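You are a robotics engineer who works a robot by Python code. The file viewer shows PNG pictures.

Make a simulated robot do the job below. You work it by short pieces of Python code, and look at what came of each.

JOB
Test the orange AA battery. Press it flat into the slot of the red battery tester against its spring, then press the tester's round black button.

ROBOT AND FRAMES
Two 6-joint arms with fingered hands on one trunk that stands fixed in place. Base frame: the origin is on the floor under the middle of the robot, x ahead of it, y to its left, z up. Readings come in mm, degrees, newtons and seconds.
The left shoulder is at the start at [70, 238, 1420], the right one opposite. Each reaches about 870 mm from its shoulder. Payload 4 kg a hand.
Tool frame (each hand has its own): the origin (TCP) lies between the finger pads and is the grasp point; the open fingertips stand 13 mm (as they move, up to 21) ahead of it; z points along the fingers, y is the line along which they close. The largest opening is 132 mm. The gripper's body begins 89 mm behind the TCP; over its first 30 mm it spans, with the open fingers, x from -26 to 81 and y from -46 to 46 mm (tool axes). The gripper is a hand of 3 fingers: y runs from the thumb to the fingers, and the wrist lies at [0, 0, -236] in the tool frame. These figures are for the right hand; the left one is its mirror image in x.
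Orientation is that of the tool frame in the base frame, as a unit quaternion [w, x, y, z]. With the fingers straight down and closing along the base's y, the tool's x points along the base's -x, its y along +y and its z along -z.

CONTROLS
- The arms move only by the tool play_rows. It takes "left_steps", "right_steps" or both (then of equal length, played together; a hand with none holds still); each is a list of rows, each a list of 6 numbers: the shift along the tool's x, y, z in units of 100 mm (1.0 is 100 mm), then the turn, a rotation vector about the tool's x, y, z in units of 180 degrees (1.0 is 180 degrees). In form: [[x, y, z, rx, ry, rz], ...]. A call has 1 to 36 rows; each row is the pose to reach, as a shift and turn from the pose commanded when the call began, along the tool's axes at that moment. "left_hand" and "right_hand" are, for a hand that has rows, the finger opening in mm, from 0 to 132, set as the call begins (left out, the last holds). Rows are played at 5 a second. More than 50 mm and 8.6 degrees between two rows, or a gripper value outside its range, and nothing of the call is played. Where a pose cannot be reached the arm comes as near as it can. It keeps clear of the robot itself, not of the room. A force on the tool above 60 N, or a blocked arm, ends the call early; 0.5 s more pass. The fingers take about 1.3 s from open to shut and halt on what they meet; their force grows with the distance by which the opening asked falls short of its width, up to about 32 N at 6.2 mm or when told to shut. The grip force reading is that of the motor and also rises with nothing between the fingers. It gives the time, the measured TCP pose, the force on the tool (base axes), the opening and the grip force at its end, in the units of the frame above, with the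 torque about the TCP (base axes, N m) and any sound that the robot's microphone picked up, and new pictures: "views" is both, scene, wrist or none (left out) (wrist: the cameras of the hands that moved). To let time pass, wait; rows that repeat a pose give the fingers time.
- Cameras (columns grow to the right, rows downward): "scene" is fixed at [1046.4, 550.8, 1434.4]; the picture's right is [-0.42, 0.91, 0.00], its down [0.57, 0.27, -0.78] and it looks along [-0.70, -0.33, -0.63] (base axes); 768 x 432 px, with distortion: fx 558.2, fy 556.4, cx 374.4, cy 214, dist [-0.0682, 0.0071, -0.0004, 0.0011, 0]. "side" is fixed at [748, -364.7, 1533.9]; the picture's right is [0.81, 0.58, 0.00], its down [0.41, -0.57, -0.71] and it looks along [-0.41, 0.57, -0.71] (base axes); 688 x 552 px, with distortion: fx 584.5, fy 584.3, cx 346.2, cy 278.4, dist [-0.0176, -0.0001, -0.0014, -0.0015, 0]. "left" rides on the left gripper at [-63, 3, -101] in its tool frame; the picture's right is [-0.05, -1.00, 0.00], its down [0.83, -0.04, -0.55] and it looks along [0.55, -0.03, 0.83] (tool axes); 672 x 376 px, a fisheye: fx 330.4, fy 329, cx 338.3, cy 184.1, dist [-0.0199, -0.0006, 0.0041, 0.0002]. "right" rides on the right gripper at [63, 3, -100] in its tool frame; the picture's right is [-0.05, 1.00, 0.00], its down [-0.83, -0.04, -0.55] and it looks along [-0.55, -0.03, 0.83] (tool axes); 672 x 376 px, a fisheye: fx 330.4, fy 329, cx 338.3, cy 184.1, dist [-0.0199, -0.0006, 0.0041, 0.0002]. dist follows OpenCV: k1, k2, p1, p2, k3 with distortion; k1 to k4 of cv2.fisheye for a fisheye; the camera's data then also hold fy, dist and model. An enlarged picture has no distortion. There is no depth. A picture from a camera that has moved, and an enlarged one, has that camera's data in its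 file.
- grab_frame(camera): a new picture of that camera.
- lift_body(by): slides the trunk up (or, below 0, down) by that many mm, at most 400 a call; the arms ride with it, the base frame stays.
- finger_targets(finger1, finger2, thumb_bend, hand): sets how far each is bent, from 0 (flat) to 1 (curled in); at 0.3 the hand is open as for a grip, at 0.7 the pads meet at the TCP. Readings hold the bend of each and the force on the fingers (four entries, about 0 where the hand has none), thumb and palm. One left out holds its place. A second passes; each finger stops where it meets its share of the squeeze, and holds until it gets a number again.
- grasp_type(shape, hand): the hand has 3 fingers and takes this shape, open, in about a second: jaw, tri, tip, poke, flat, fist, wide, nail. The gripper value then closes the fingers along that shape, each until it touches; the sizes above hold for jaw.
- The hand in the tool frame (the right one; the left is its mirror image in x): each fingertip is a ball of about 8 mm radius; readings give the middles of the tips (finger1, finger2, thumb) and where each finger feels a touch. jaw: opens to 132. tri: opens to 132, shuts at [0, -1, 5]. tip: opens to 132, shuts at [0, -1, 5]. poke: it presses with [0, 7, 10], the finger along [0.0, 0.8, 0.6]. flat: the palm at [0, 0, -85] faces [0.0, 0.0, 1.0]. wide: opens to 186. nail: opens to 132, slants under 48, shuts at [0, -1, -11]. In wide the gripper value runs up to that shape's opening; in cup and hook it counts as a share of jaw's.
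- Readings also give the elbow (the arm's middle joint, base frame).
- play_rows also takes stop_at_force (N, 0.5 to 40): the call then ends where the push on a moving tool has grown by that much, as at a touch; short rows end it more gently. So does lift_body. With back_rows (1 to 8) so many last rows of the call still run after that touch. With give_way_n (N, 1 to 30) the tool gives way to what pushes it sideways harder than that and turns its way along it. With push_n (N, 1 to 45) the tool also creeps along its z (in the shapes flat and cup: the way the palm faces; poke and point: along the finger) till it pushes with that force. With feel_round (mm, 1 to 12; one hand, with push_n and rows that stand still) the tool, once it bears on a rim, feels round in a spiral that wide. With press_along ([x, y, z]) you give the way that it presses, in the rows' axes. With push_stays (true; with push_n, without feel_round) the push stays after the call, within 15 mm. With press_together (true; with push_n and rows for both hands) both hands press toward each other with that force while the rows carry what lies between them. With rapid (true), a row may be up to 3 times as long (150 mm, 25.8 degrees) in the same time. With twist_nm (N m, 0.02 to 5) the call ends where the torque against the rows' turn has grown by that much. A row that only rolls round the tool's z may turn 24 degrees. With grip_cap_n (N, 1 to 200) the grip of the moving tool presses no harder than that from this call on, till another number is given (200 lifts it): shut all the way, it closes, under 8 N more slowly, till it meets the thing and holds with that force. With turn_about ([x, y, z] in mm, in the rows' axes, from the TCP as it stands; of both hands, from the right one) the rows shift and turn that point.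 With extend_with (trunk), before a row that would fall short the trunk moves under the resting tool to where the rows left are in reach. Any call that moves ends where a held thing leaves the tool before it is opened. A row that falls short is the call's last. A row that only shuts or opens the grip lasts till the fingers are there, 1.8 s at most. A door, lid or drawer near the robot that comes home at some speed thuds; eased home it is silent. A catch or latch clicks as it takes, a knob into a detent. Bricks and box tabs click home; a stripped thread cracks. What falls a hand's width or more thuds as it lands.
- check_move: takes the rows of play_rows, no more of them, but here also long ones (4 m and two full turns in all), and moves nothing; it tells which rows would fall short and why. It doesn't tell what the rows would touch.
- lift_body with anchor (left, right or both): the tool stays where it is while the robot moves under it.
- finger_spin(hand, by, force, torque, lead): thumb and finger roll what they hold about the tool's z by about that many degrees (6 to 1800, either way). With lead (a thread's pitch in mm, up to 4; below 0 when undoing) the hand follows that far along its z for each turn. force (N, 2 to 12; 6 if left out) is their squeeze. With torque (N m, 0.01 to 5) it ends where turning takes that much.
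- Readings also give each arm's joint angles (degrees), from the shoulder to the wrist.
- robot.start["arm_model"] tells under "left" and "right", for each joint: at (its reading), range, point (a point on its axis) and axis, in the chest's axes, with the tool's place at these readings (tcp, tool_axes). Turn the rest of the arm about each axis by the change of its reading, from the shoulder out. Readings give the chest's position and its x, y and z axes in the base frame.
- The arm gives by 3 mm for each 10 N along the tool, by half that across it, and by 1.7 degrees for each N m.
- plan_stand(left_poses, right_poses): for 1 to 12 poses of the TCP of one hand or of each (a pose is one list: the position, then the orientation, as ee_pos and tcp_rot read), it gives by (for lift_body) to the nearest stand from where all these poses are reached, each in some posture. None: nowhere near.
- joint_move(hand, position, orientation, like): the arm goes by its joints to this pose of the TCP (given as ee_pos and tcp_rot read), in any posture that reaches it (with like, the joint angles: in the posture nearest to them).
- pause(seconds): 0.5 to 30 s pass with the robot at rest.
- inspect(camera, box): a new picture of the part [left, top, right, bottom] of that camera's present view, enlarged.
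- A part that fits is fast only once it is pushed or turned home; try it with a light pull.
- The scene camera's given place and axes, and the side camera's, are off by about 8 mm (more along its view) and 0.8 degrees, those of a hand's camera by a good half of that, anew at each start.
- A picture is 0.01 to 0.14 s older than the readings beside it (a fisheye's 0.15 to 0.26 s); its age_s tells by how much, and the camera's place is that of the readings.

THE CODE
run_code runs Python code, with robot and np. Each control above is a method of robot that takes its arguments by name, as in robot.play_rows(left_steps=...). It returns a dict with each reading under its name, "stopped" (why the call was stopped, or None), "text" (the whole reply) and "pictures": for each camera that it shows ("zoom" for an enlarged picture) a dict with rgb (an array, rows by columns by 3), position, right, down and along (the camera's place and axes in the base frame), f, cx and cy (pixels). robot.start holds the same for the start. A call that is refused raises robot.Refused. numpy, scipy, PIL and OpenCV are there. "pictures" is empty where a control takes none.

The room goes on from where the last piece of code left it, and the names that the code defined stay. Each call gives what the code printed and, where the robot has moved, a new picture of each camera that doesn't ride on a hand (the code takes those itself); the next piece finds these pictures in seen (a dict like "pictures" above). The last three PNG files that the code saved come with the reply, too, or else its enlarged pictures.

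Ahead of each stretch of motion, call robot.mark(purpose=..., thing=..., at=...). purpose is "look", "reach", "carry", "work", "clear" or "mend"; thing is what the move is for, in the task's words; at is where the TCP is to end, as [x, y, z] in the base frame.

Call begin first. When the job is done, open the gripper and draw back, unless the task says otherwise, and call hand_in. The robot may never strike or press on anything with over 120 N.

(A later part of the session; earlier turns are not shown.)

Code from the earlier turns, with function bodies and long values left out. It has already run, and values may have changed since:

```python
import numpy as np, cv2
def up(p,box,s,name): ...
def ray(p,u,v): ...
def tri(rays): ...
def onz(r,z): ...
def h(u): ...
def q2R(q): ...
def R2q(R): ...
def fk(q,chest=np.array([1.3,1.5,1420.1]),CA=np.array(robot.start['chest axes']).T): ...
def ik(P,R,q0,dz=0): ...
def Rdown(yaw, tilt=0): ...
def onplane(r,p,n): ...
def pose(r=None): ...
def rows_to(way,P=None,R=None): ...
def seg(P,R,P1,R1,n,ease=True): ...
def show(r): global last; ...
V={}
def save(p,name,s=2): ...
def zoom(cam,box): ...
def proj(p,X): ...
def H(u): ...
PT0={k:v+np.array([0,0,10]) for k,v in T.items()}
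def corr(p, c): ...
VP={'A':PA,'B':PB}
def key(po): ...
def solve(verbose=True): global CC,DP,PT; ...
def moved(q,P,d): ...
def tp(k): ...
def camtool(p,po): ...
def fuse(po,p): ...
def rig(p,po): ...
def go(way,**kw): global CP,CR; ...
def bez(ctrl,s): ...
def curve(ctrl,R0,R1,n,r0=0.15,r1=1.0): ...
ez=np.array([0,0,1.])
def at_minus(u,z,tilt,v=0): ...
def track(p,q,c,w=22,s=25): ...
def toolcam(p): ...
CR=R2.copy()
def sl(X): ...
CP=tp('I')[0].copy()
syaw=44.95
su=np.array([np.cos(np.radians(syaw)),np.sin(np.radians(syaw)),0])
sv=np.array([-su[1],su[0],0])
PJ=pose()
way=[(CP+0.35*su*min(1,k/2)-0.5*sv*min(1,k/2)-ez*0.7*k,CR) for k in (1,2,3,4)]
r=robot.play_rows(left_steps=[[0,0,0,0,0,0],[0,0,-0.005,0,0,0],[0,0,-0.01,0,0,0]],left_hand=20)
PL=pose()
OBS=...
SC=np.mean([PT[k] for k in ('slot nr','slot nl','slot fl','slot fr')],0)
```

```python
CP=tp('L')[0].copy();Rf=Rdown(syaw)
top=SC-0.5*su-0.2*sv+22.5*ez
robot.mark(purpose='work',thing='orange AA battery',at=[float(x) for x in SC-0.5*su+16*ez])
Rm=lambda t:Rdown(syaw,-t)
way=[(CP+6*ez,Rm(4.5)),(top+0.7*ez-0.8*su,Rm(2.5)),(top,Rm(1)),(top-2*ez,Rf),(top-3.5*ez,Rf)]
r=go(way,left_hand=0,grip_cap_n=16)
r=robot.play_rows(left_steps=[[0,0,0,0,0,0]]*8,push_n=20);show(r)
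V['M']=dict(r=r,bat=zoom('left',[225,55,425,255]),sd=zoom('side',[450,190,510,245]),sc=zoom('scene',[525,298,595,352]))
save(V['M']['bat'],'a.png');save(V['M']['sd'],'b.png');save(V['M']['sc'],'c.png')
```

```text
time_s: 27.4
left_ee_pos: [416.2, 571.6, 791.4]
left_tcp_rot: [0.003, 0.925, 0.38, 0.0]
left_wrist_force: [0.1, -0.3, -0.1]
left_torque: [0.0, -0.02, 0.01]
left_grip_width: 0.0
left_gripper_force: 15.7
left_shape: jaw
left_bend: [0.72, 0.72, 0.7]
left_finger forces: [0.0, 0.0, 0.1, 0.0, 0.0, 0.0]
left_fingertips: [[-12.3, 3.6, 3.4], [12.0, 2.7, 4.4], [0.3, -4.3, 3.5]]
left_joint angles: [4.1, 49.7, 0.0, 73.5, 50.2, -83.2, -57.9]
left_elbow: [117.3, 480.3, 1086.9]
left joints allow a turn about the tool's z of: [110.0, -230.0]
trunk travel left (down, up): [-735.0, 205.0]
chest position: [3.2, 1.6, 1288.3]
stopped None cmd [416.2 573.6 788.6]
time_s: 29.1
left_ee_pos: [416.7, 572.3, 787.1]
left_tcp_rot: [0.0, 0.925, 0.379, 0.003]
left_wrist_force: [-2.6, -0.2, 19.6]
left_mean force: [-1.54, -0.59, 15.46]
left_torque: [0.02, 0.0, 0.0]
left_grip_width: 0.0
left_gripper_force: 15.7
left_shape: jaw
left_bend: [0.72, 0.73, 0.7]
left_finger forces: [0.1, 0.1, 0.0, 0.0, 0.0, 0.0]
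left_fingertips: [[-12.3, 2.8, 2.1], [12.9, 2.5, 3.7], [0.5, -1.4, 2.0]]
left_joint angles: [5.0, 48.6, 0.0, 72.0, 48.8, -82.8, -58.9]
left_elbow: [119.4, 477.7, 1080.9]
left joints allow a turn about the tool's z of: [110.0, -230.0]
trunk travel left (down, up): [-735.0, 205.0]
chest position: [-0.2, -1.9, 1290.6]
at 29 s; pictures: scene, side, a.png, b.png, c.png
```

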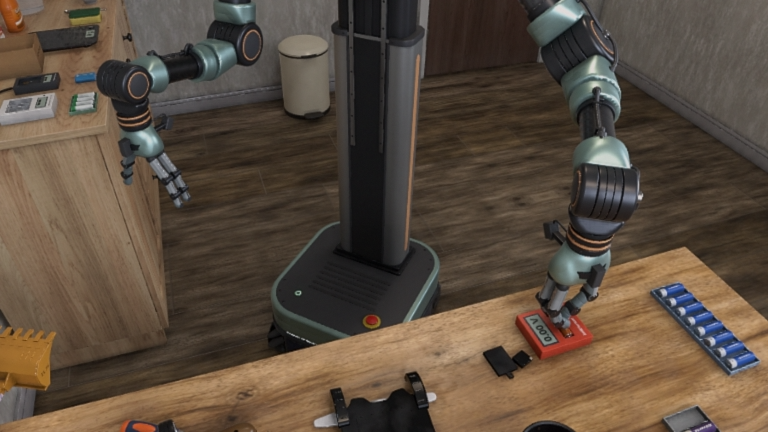

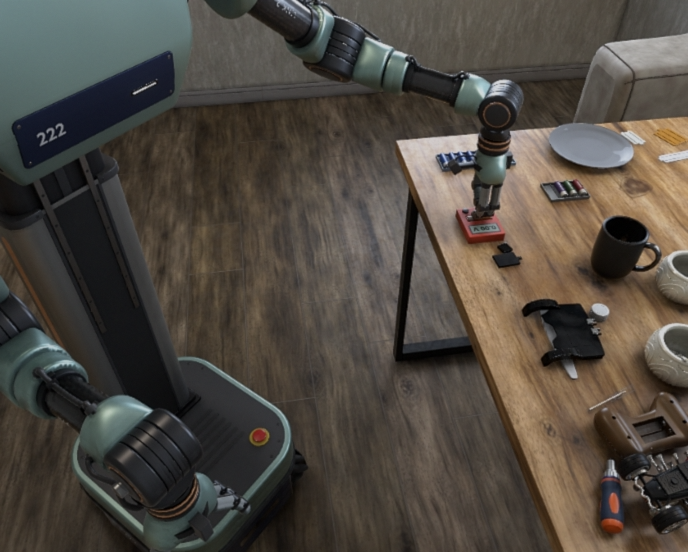

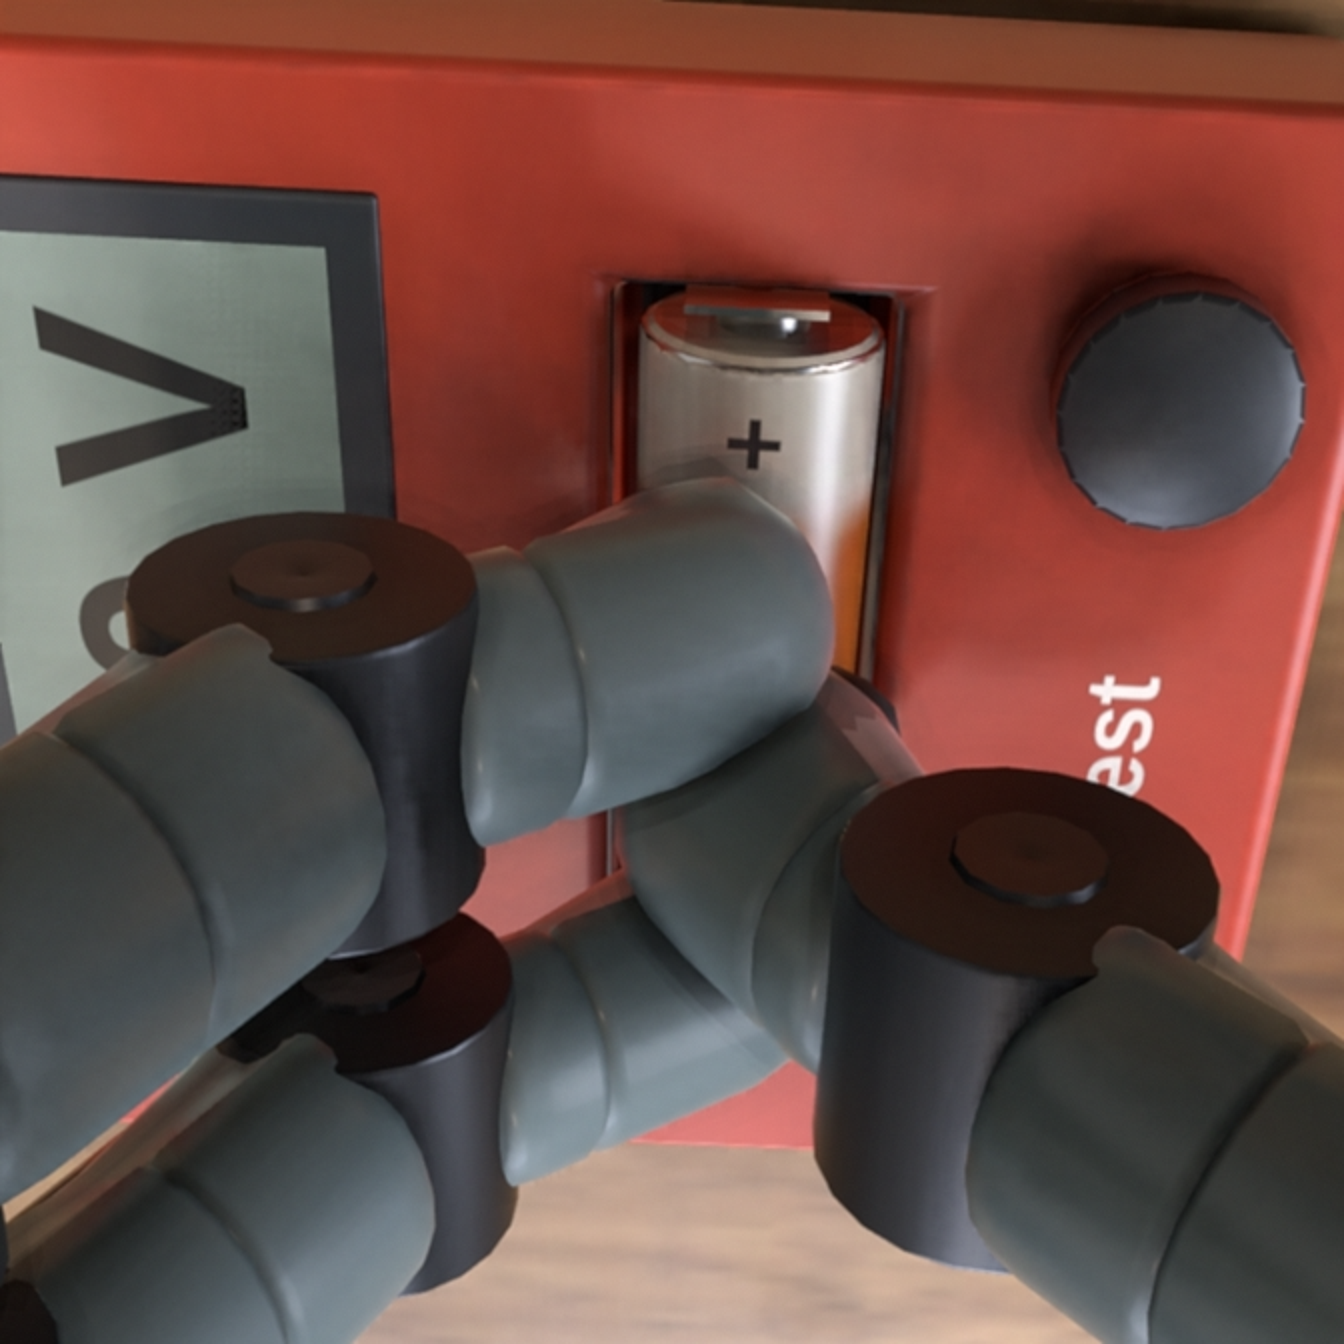

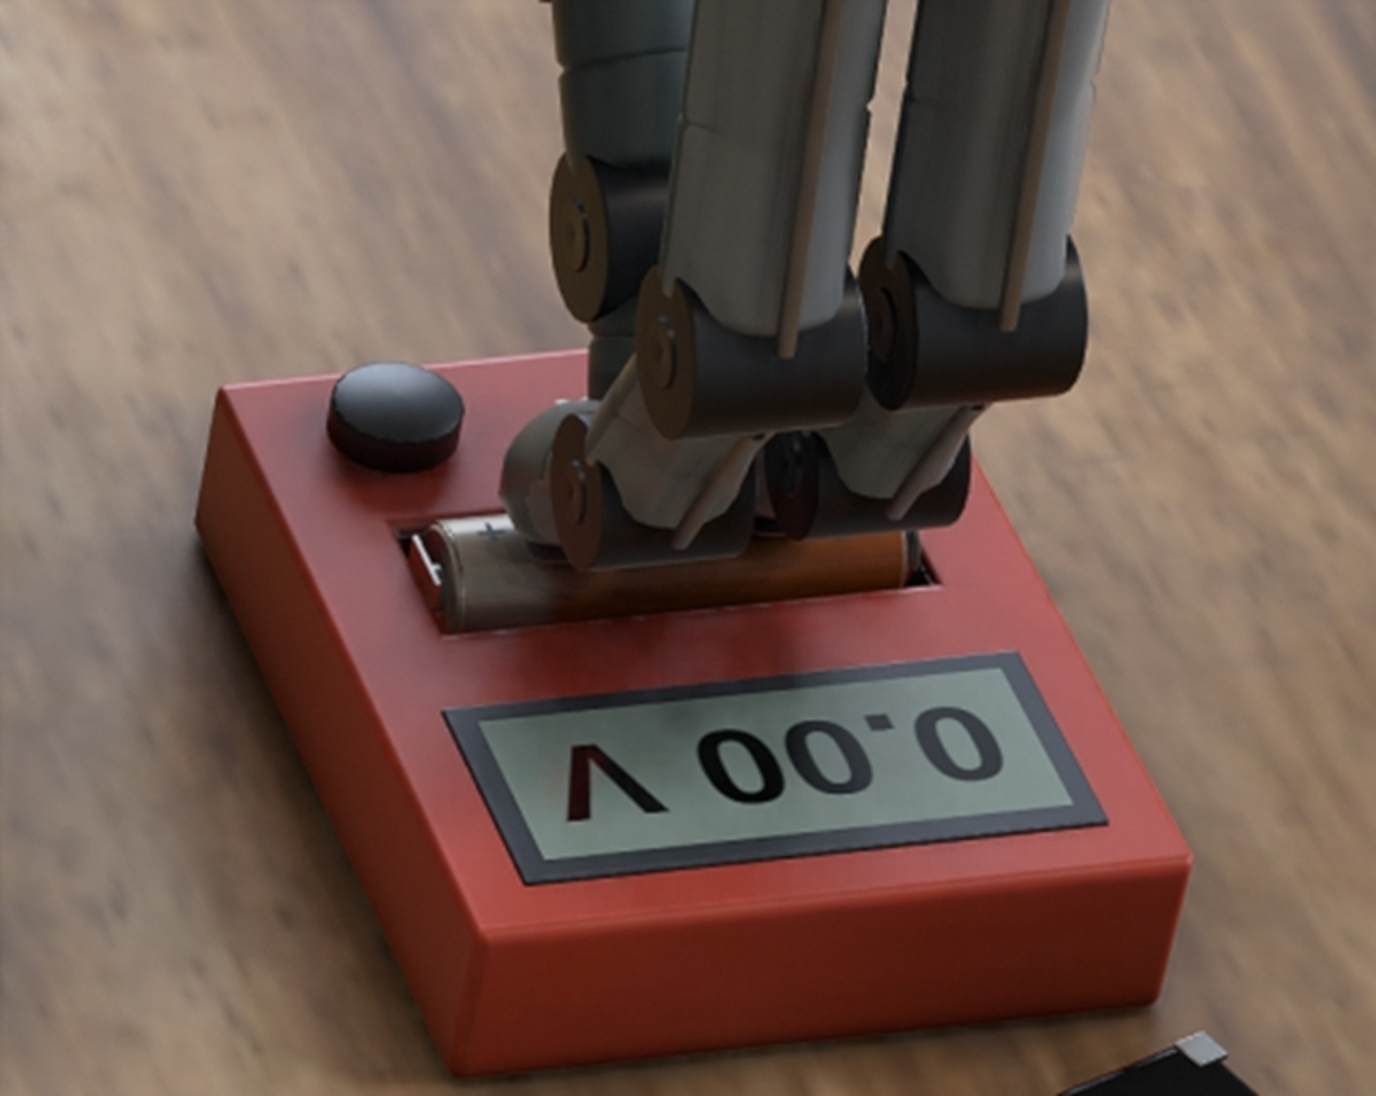

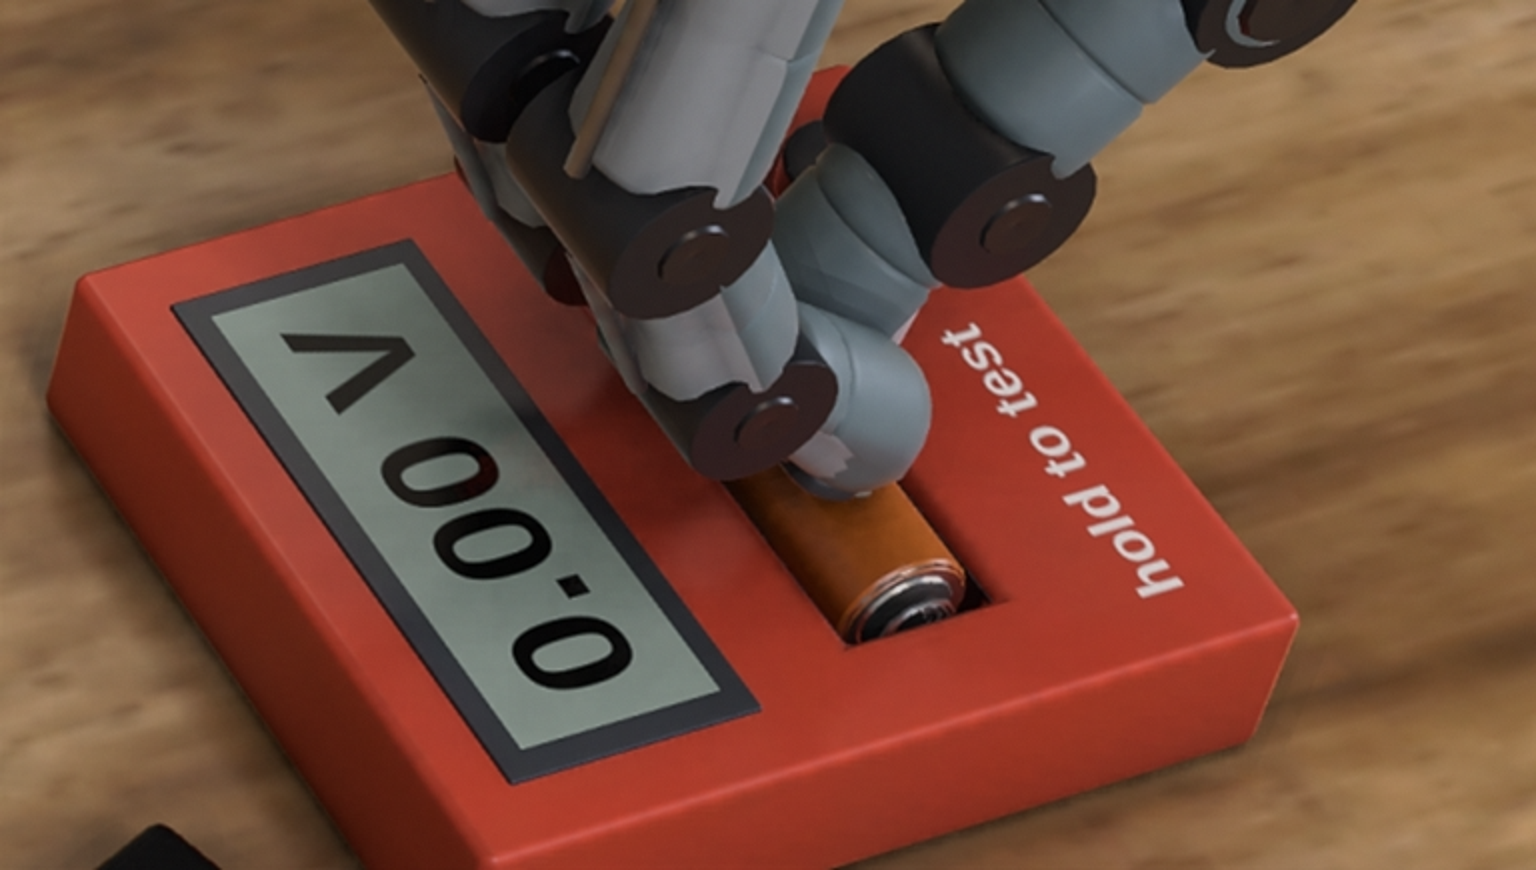

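```python
CP=CP.copy();CP[2]=780.5   # commanded height under the 20 N push
BT=PT['button'].copy()
hov=BT-5*sv;hov[2]=SC[2]+26
robot.mark(purpose='reach',thing="tester's round black button",at=[float(hov[0]),float(hov[1]),float(SC[2]+19)])
way=[(CP+5*ez,Rf),(CP+11*ez,Rf)]+[(np.r_[(CP+(hov-CP)*s)[:2],z],Rf) for s,z in ((.12,796),(.38,798),(.68,798),(.92,797),(1,hov[2]),(1,hov[2]))]
r=go(way)
V['N']=dict(r=r,bat=zoom('left',[225,55,425,255]),sd=zoom('side',[445,185,510,245]),sc=zoom('scene',[520,288,600,352]))
save(V['N']['bat'],'a.png');save(V['N']['sd'],'b.png');save(V['N']['sc'],'c.png')
```

```text
time_s: 31.0
left_ee_pos: [386.4, 569.5, 793.2]
left_tcp_rot: [0.003, 0.925, 0.379, 0.0]
left_wrist_force: [-0.3, 0.0, 0.4]
left_torque: [0.02, -0.05, -0.01]
left_grip_width: 0.0
left_gripper_force: 15.5
left_shape: jaw
left_bend: [0.72, 0.72, 0.7]
left_finger forces: [0.0, 0.0, 0.1, 0.1, 0.0, 0.0]
left_fingertips: [[-11.9, 4.0, 4.7], [12.7, 3.0, 4.6], [-0.3, -2.3, 2.5]]
left_joint angles: [-4.8, 55.2, 0.0, 80.0, 56.5, -79.4, -53.7]
left_elbow: [85.0, 501.7, 1106.1]
left joints allow a turn about the tool's z of: [110.0, -220.0]
trunk travel left (down, up): [-735.0, 205.0]
chest position: [2.0, 0.4, 1288.7]
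stopped None cmd [387.2 571.5 795.6]
at 32 s; pictures: scene, side, a.png, b.png, c.png
```

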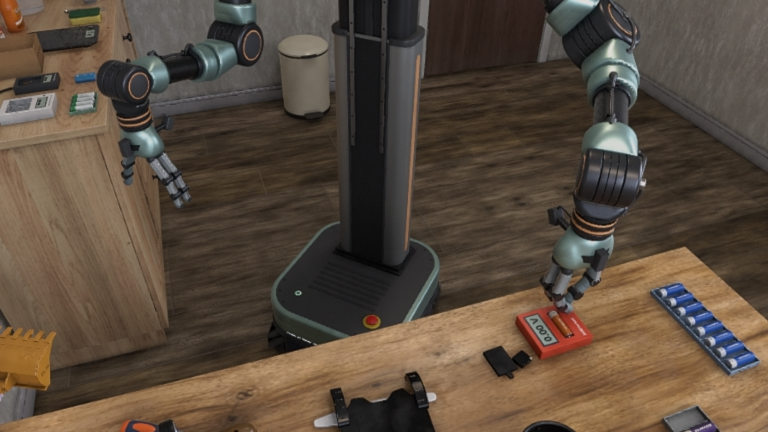

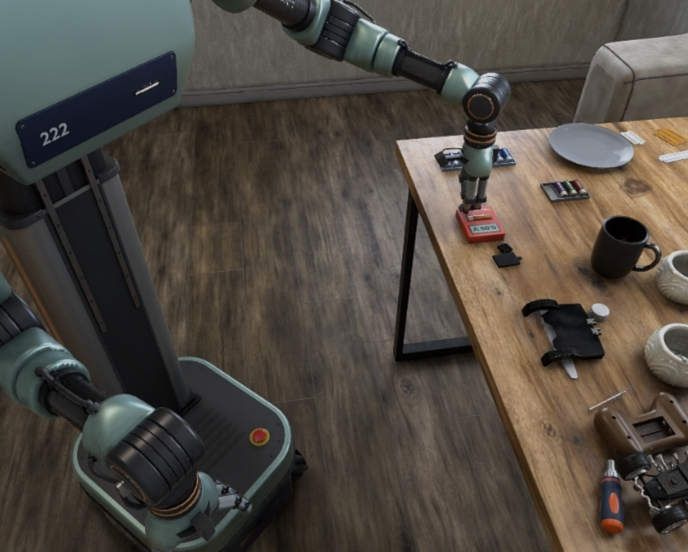

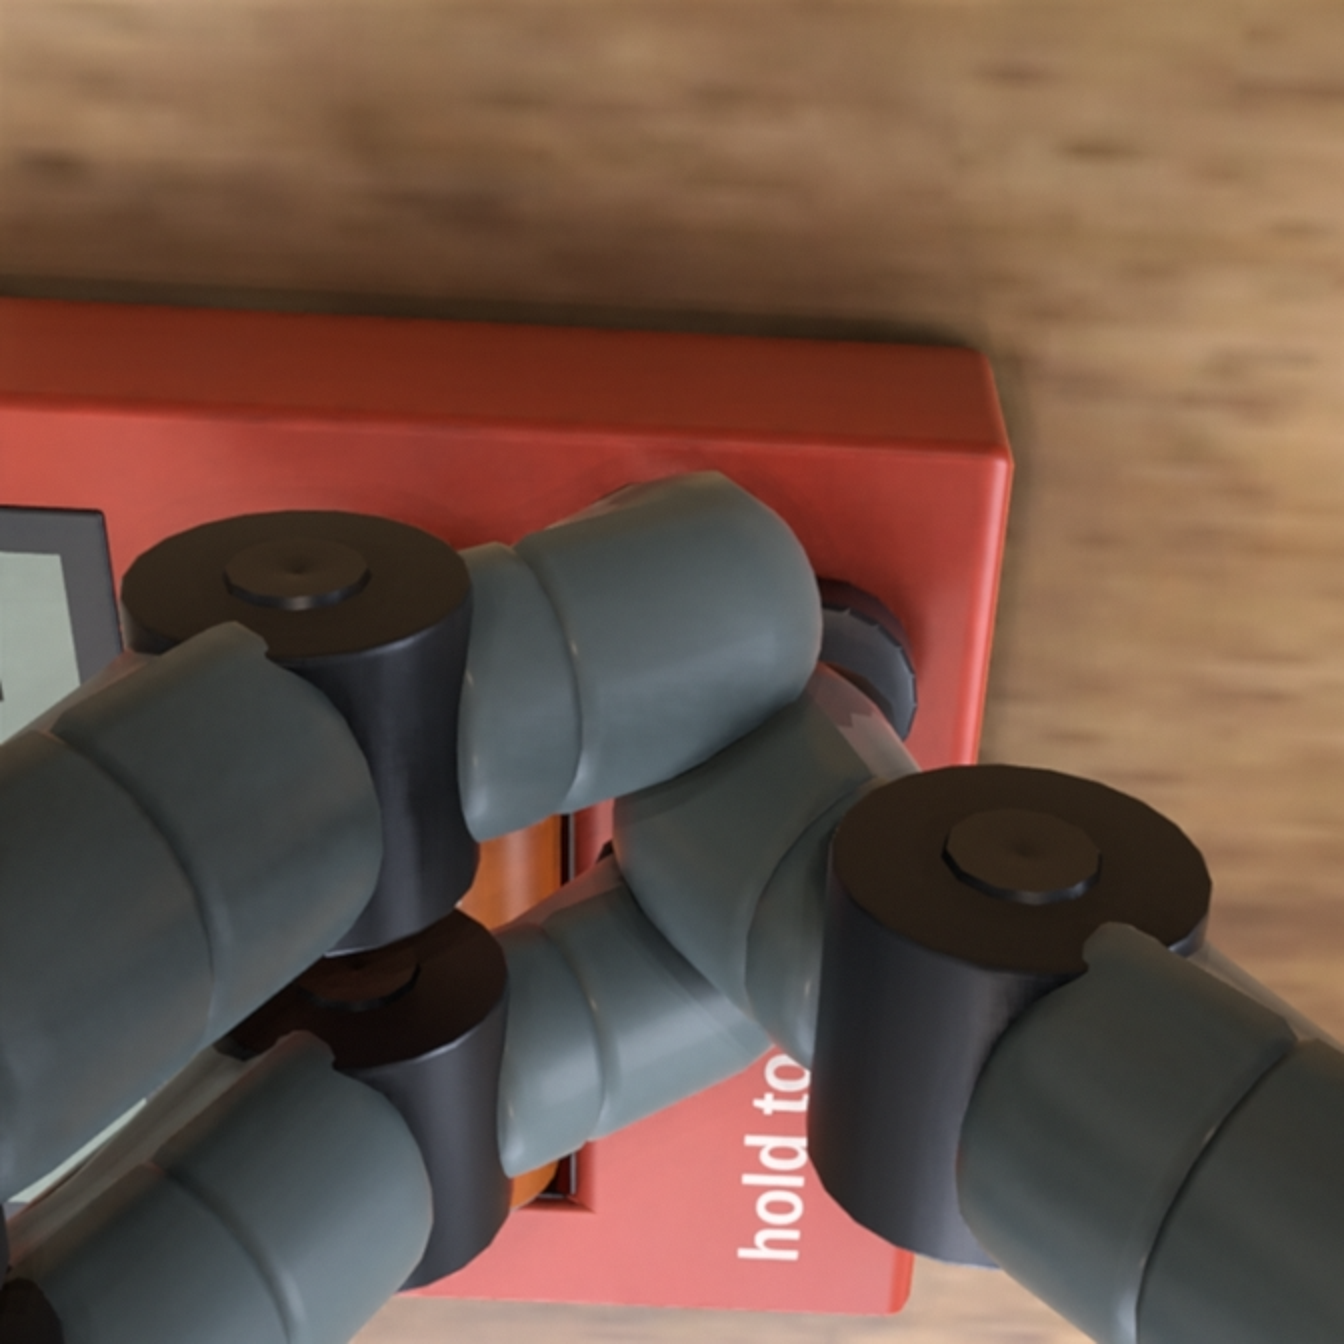

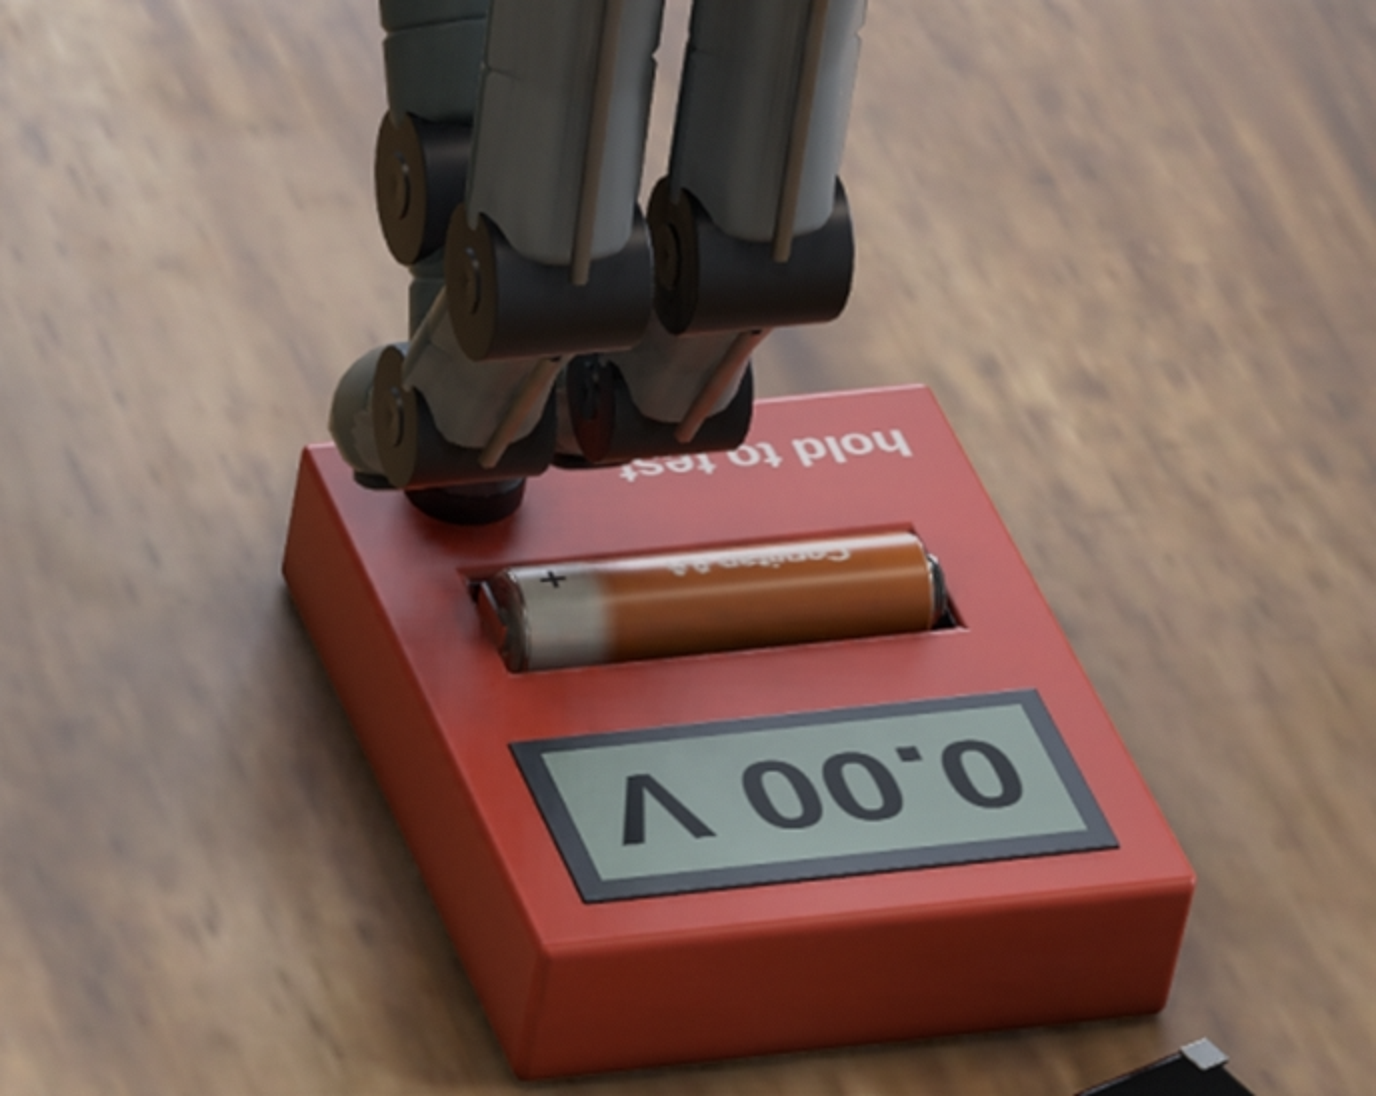

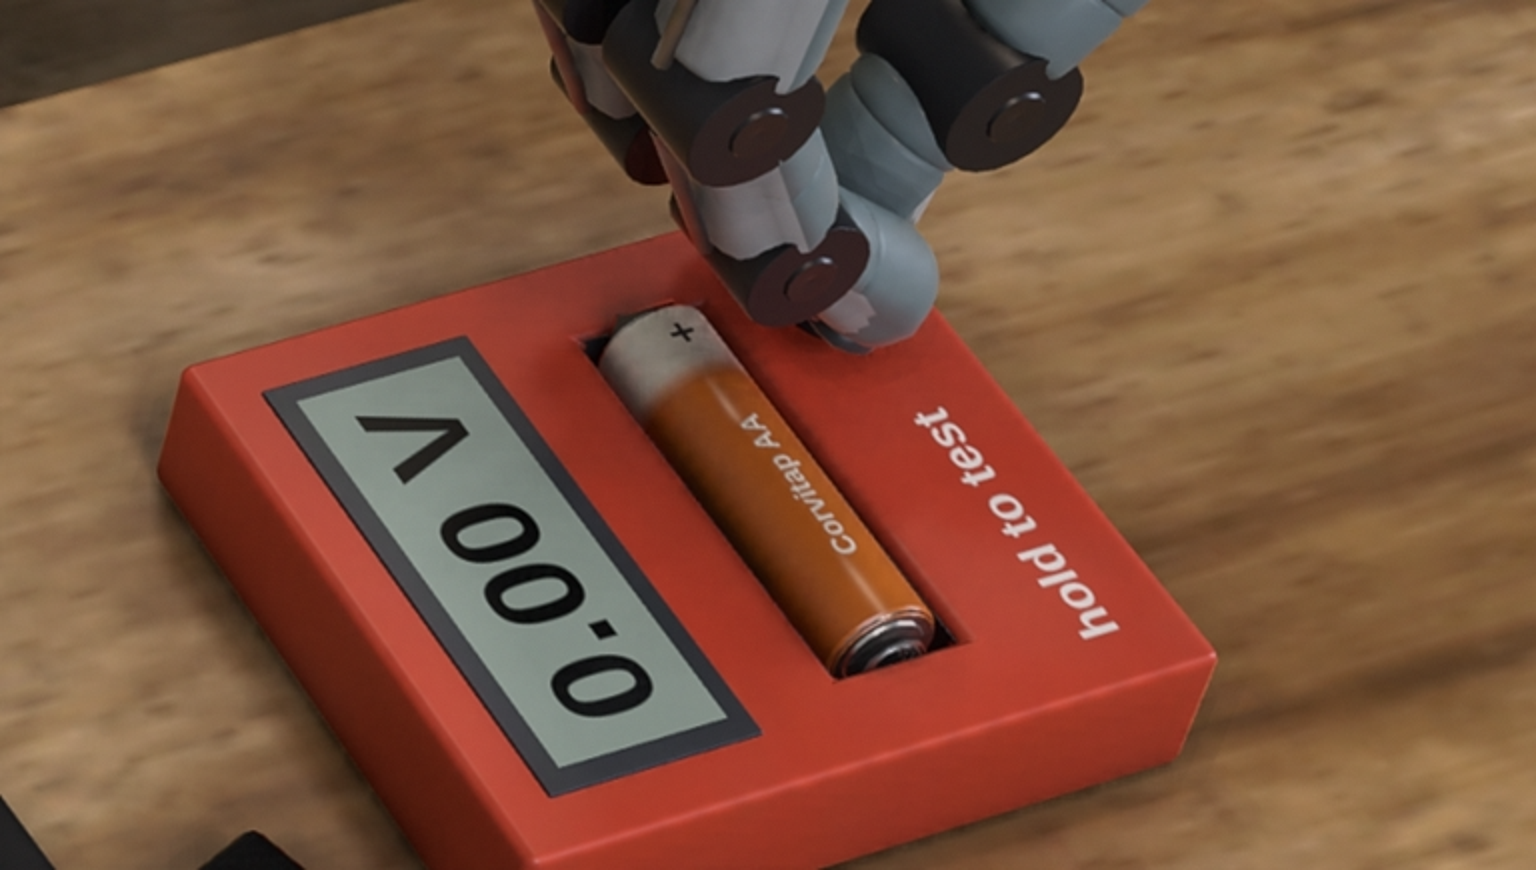

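```python
PN=pose();fuse(PN,V['N']['bat']);rig(V['N']['bat'],PN);VP['N']=PN
for k,uv,sg in (('lcd nl',(104,512),3),('slot fl',(595,1213),4),('top near-left',(1007,460),8),('top far-left',(903,1310),8)):
    OBS.append(('left',V['N']['bat'],k,uv,sg,PN))
solve(False)
SC=np.mean([PT[k] for k in ('slot nr','slot nl','slot fl','slot fr')],0)
P,R=tp('N');nail=P+R@np.array([0,-3.3,13.5]);print('tcp',sl(P),'nail',sl(nail),'button',sl(PT['button']))
d=PT['button']-nail;print(d)
if np.hypot(d[0],d[1])<4 and -9<d[2]<-2:
    CP=P.copy();tg=P+np.array([d[0],d[1],d[2]+1.0])
    robot.mark(purpose='work',thing="tester's round black button",at=[float(x) for x in tg-3*ez])
    way=[(CP+(tg-CP)*np.array([a,a,b]),Rf) for a,b in ((.6,.35),(1,.7),(1,1))]+[(tg,Rf)]*11
    r=go(way,push_n=8)
    V['O']=dict(r=r,bat=zoom('left',[225,55,425,255]),sd=zoom('side',[445,185,510,245]),sc=zoom('scene',[520,288,600,352]))
    save(V['O']['bat'],'a.png');save(V['O']['sd'],'b.png');save(V['O']['sc'],'c.png')
```

```text
tcp [-22.93  18.71  22.57] nail [-22.92  21.94   9.05] button [-22.49  23.79   4.37]
[-0.99766277  1.60846805 -4.68892364]
time_s: 35.1
left_ee_pos: [386.3, 572.4, 785.6]
left_tcp_rot: [0.001, 0.925, 0.38, 0.0]
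left_wrist_force: [-1.0, 0.8, 7.5]
left_mean force: [-1.32, 1.59, 7.76]
left_torque: [0.02, 0.08, 0.01]
left_grip_width: 0.0
left_gripper_force: 15.6
left_shape: jaw
left_bend: [0.72, 0.72, 0.71]
left_finger forces: [0.1, 0.1, 0.0, 0.0, 20.1, 0.0]
left_fingertips: [[-12.0, 4.0, 3.5], [12.4, 1.8, 5.8], [-0.3, -1.0, 2.2]]
left_touch: [-, -, [-0.2, 0.9, 6.3]]
left_joint angles: [-3.9, 53.8, 0.0, 78.1, 55.1, -79.1, -55.1]
left_elbow: [90.1, 496.0, 1099.4]
left joints allow a turn about the tool's z of: [110.0, -220.0]
trunk travel left (down, up): [-735.0, 205.0]
chest position: [2.2, 0.1, 1288.3]
heard: click
stopped None cmd [385.9 572.6 788.5]
at 35 s; pictures: scene, side, a.png, b.png, c.png
```

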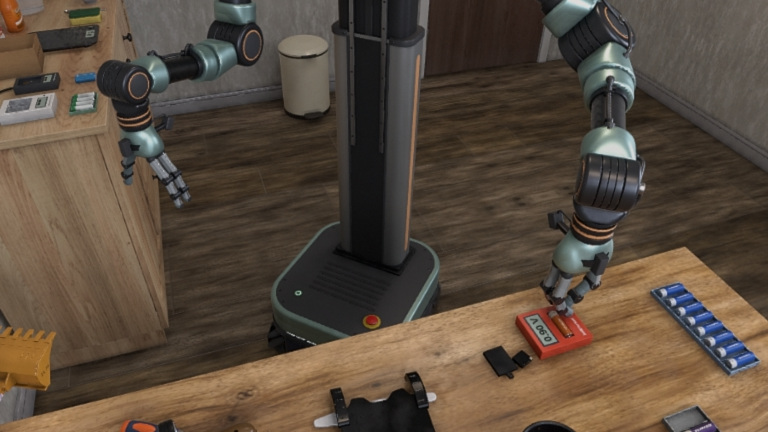

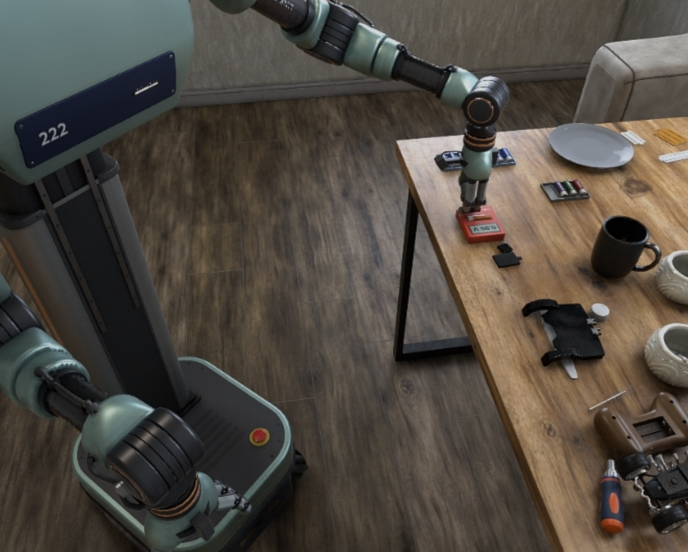

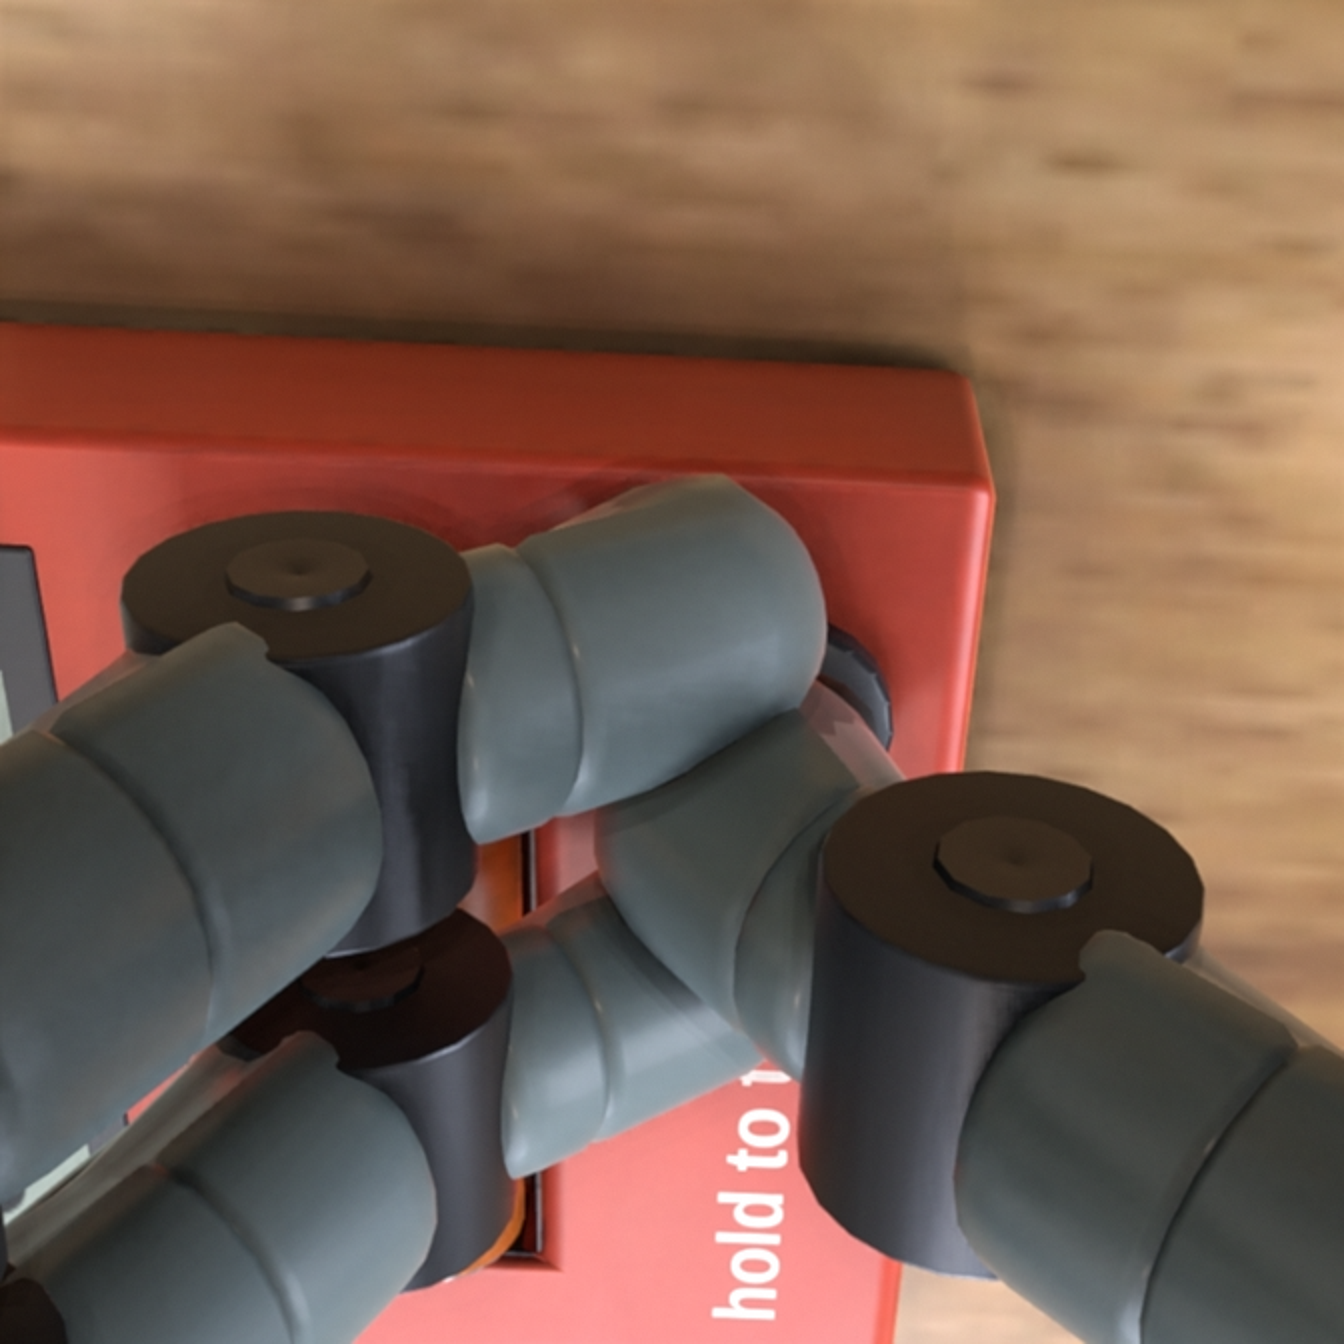

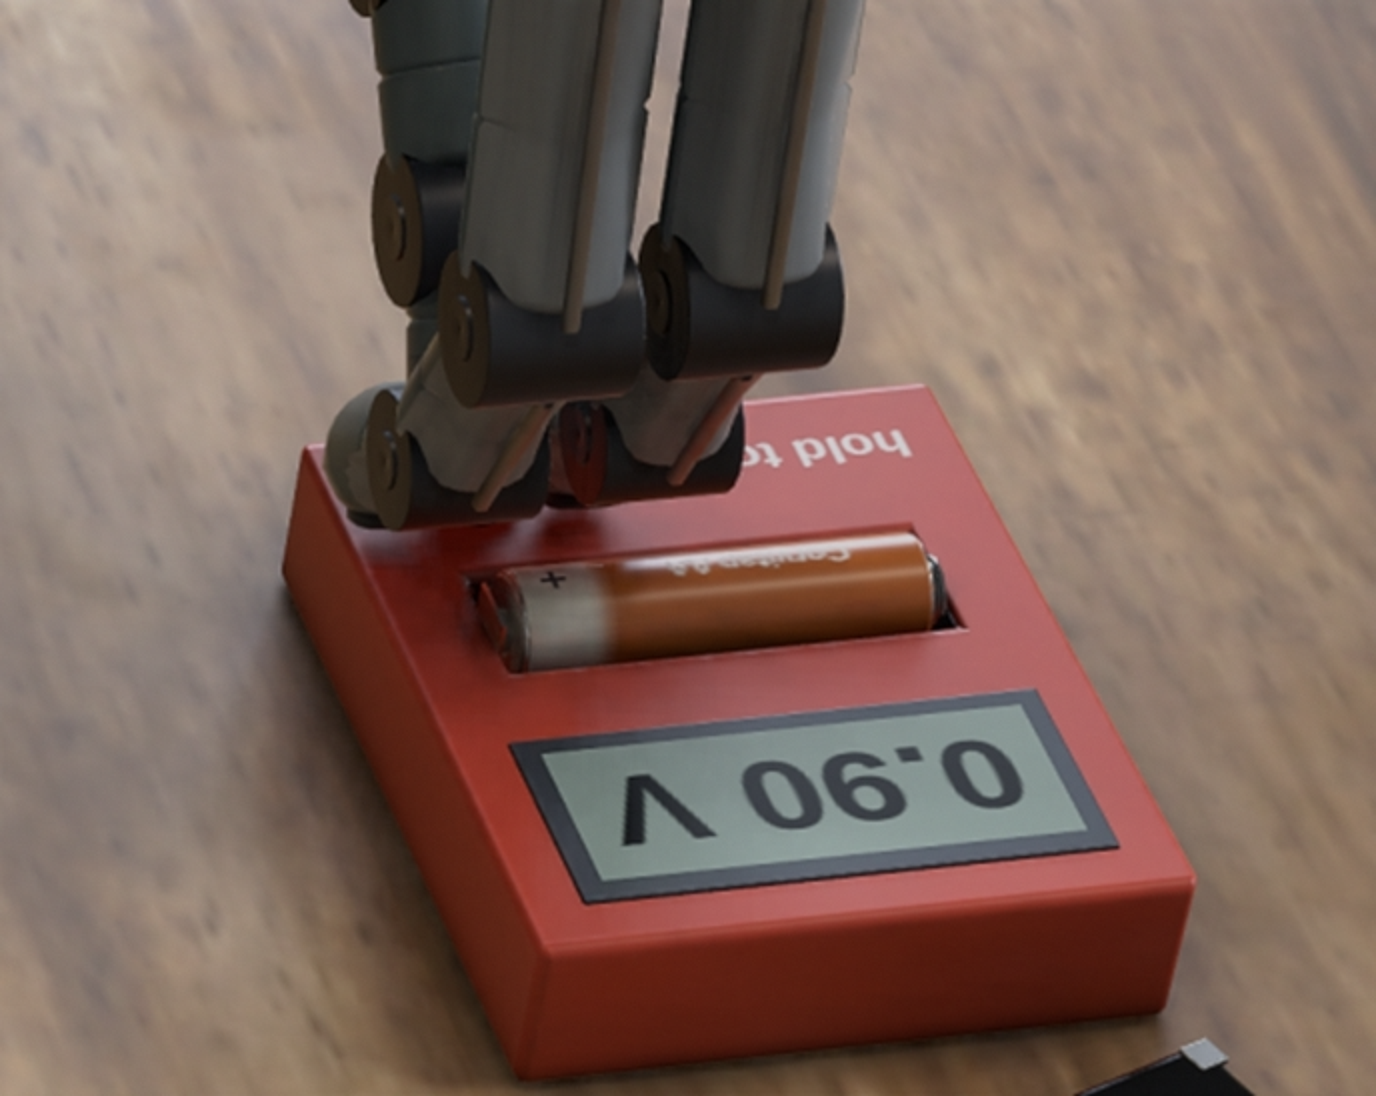

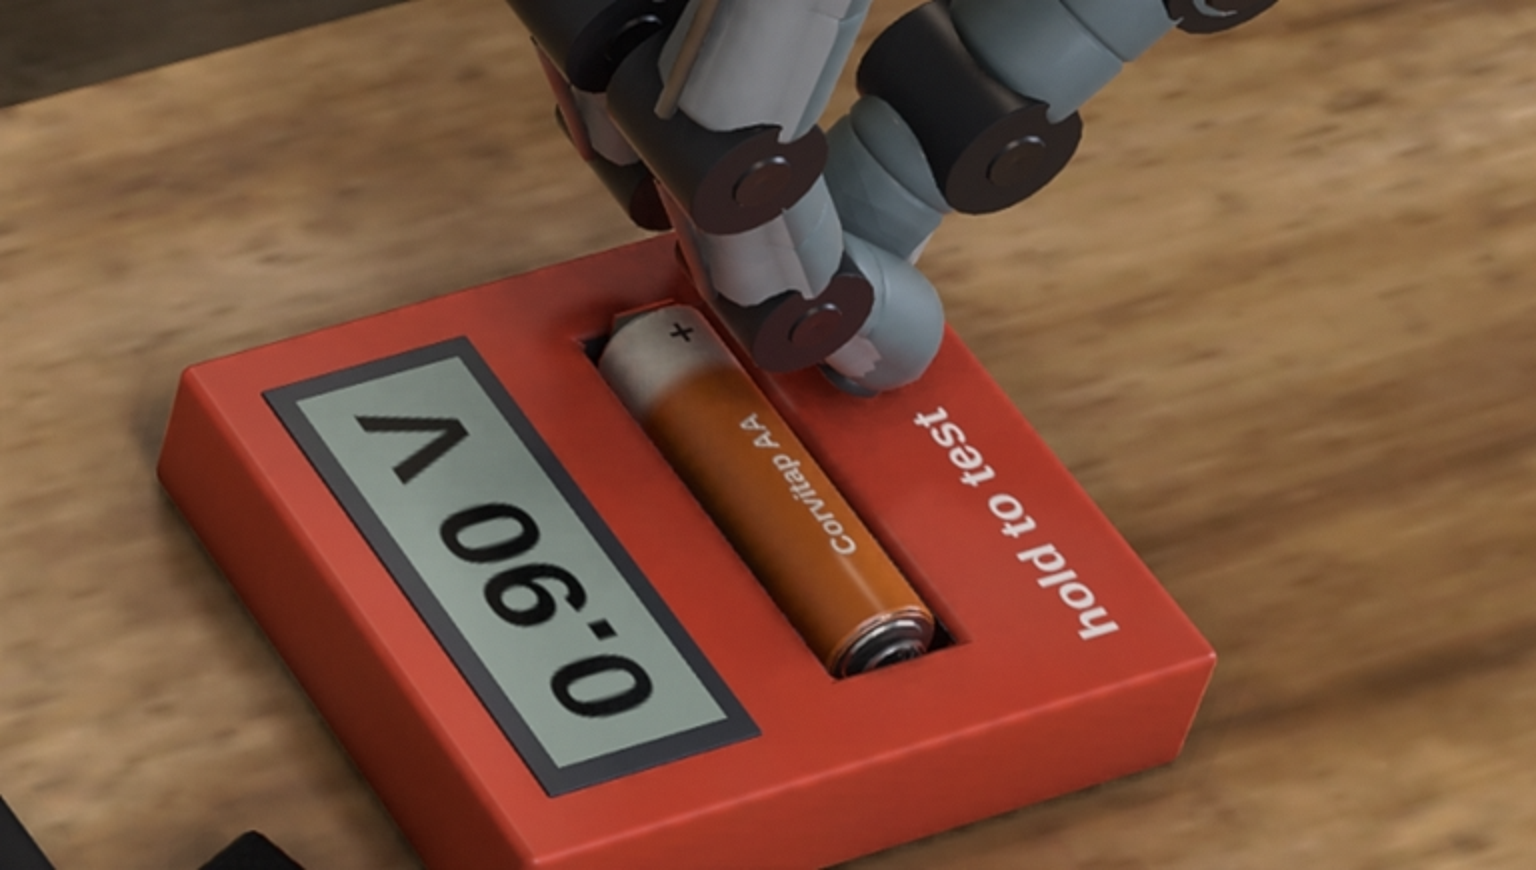

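```python
CP=CP.copy();CP[2]=783.0
end=CP-60*su+125*ez
robot.mark(purpose='clear',thing='red battery tester',at=[float(x) for x in end])
r=go([(CP+z*ez,Rf) for z in (6,16,30)])
r=go(curve([CP,CP+45*ez,end],Rf,Rf,7),left_hand=110)
a=zoom('side',[425,180,545,280]);b=zoom('scene',[470,280,620,390]);save(a,'a.png');save(b,'b.png')
```

```text
time_s: 36.1
left_ee_pos: [387.0, 571.2, 811.1]
left_tcp_rot: [0.001, 0.925, 0.38, 0.001]
left_wrist_force: [-0.3, 0.3, 0.8]
left_torque: [0.0, -0.01, 0.02]
left_grip_width: 0.0
left_gripper_force: 15.8
left_shape: jaw
left_bend: [0.72, 0.72, 0.7]
left_finger forces: [0.0, 0.0, 0.0, 0.0, 0.0, 0.1]
left_fingertips: [[-12.2, 4.7, 3.9], [12.4, 1.8, 5.8], [-1.1, -1.6, 1.6]]
left_joint angles: [-6.4, 58.6, 0.0, 82.6, 59.7, -79.6, -51.7]
left_elbow: [81.4, 512.3, 1122.6]
left joints allow a turn about the tool's z of: [120.0, -220.0]
trunk travel left (down, up): [-735.0, 205.0]
chest position: [2.6, 1.7, 1288.8]
stopped None cmd [385.9 572.6 813. ]
time_s: 38.4
left_ee_pos: [368.9, 553.3, 871.1]
left_tcp_rot: [0.002, 0.925, 0.38, 0.0]
left_wrist_force: [0.1, 1.1, 0.4]
left_torque: [0.01, 0.02, 0.03]
left_grip_width: 108.2
left_gripper_force: 0.0
left_shape: jaw
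left_bend: [0.37, 0.37, 0.37]
left_finger forces: [0.1, 0.1, 0.0, 0.0, 0.1, 0.0]
left_fingertips: [[-11.5, 63.1, 4.2], [11.6, 61.6, 5.2], [0.1, -64.3, 4.0]]
left_joint angles: [-30.2, 88.8, 0.0, 96.2, 85.4, -59.9, -38.3]
left_elbow: [91.2, 558.2, 1270.3]
left hand out of reach, approached as far as the arm can: row 5 (row 5: the arm can't take that pose from this posture; short by 16.0 mm and 0.0 degrees)
left joints allow a turn about the tool's z of: [130.0, -210.0]
trunk travel left (down, up): [-735.0, 205.0]
chest position: [1.7, 1.0, 1289.9]
stopped None cmd [343.5 530.2 908. ]
at 38 s; pictures: scene, side, a.png, b.png
```

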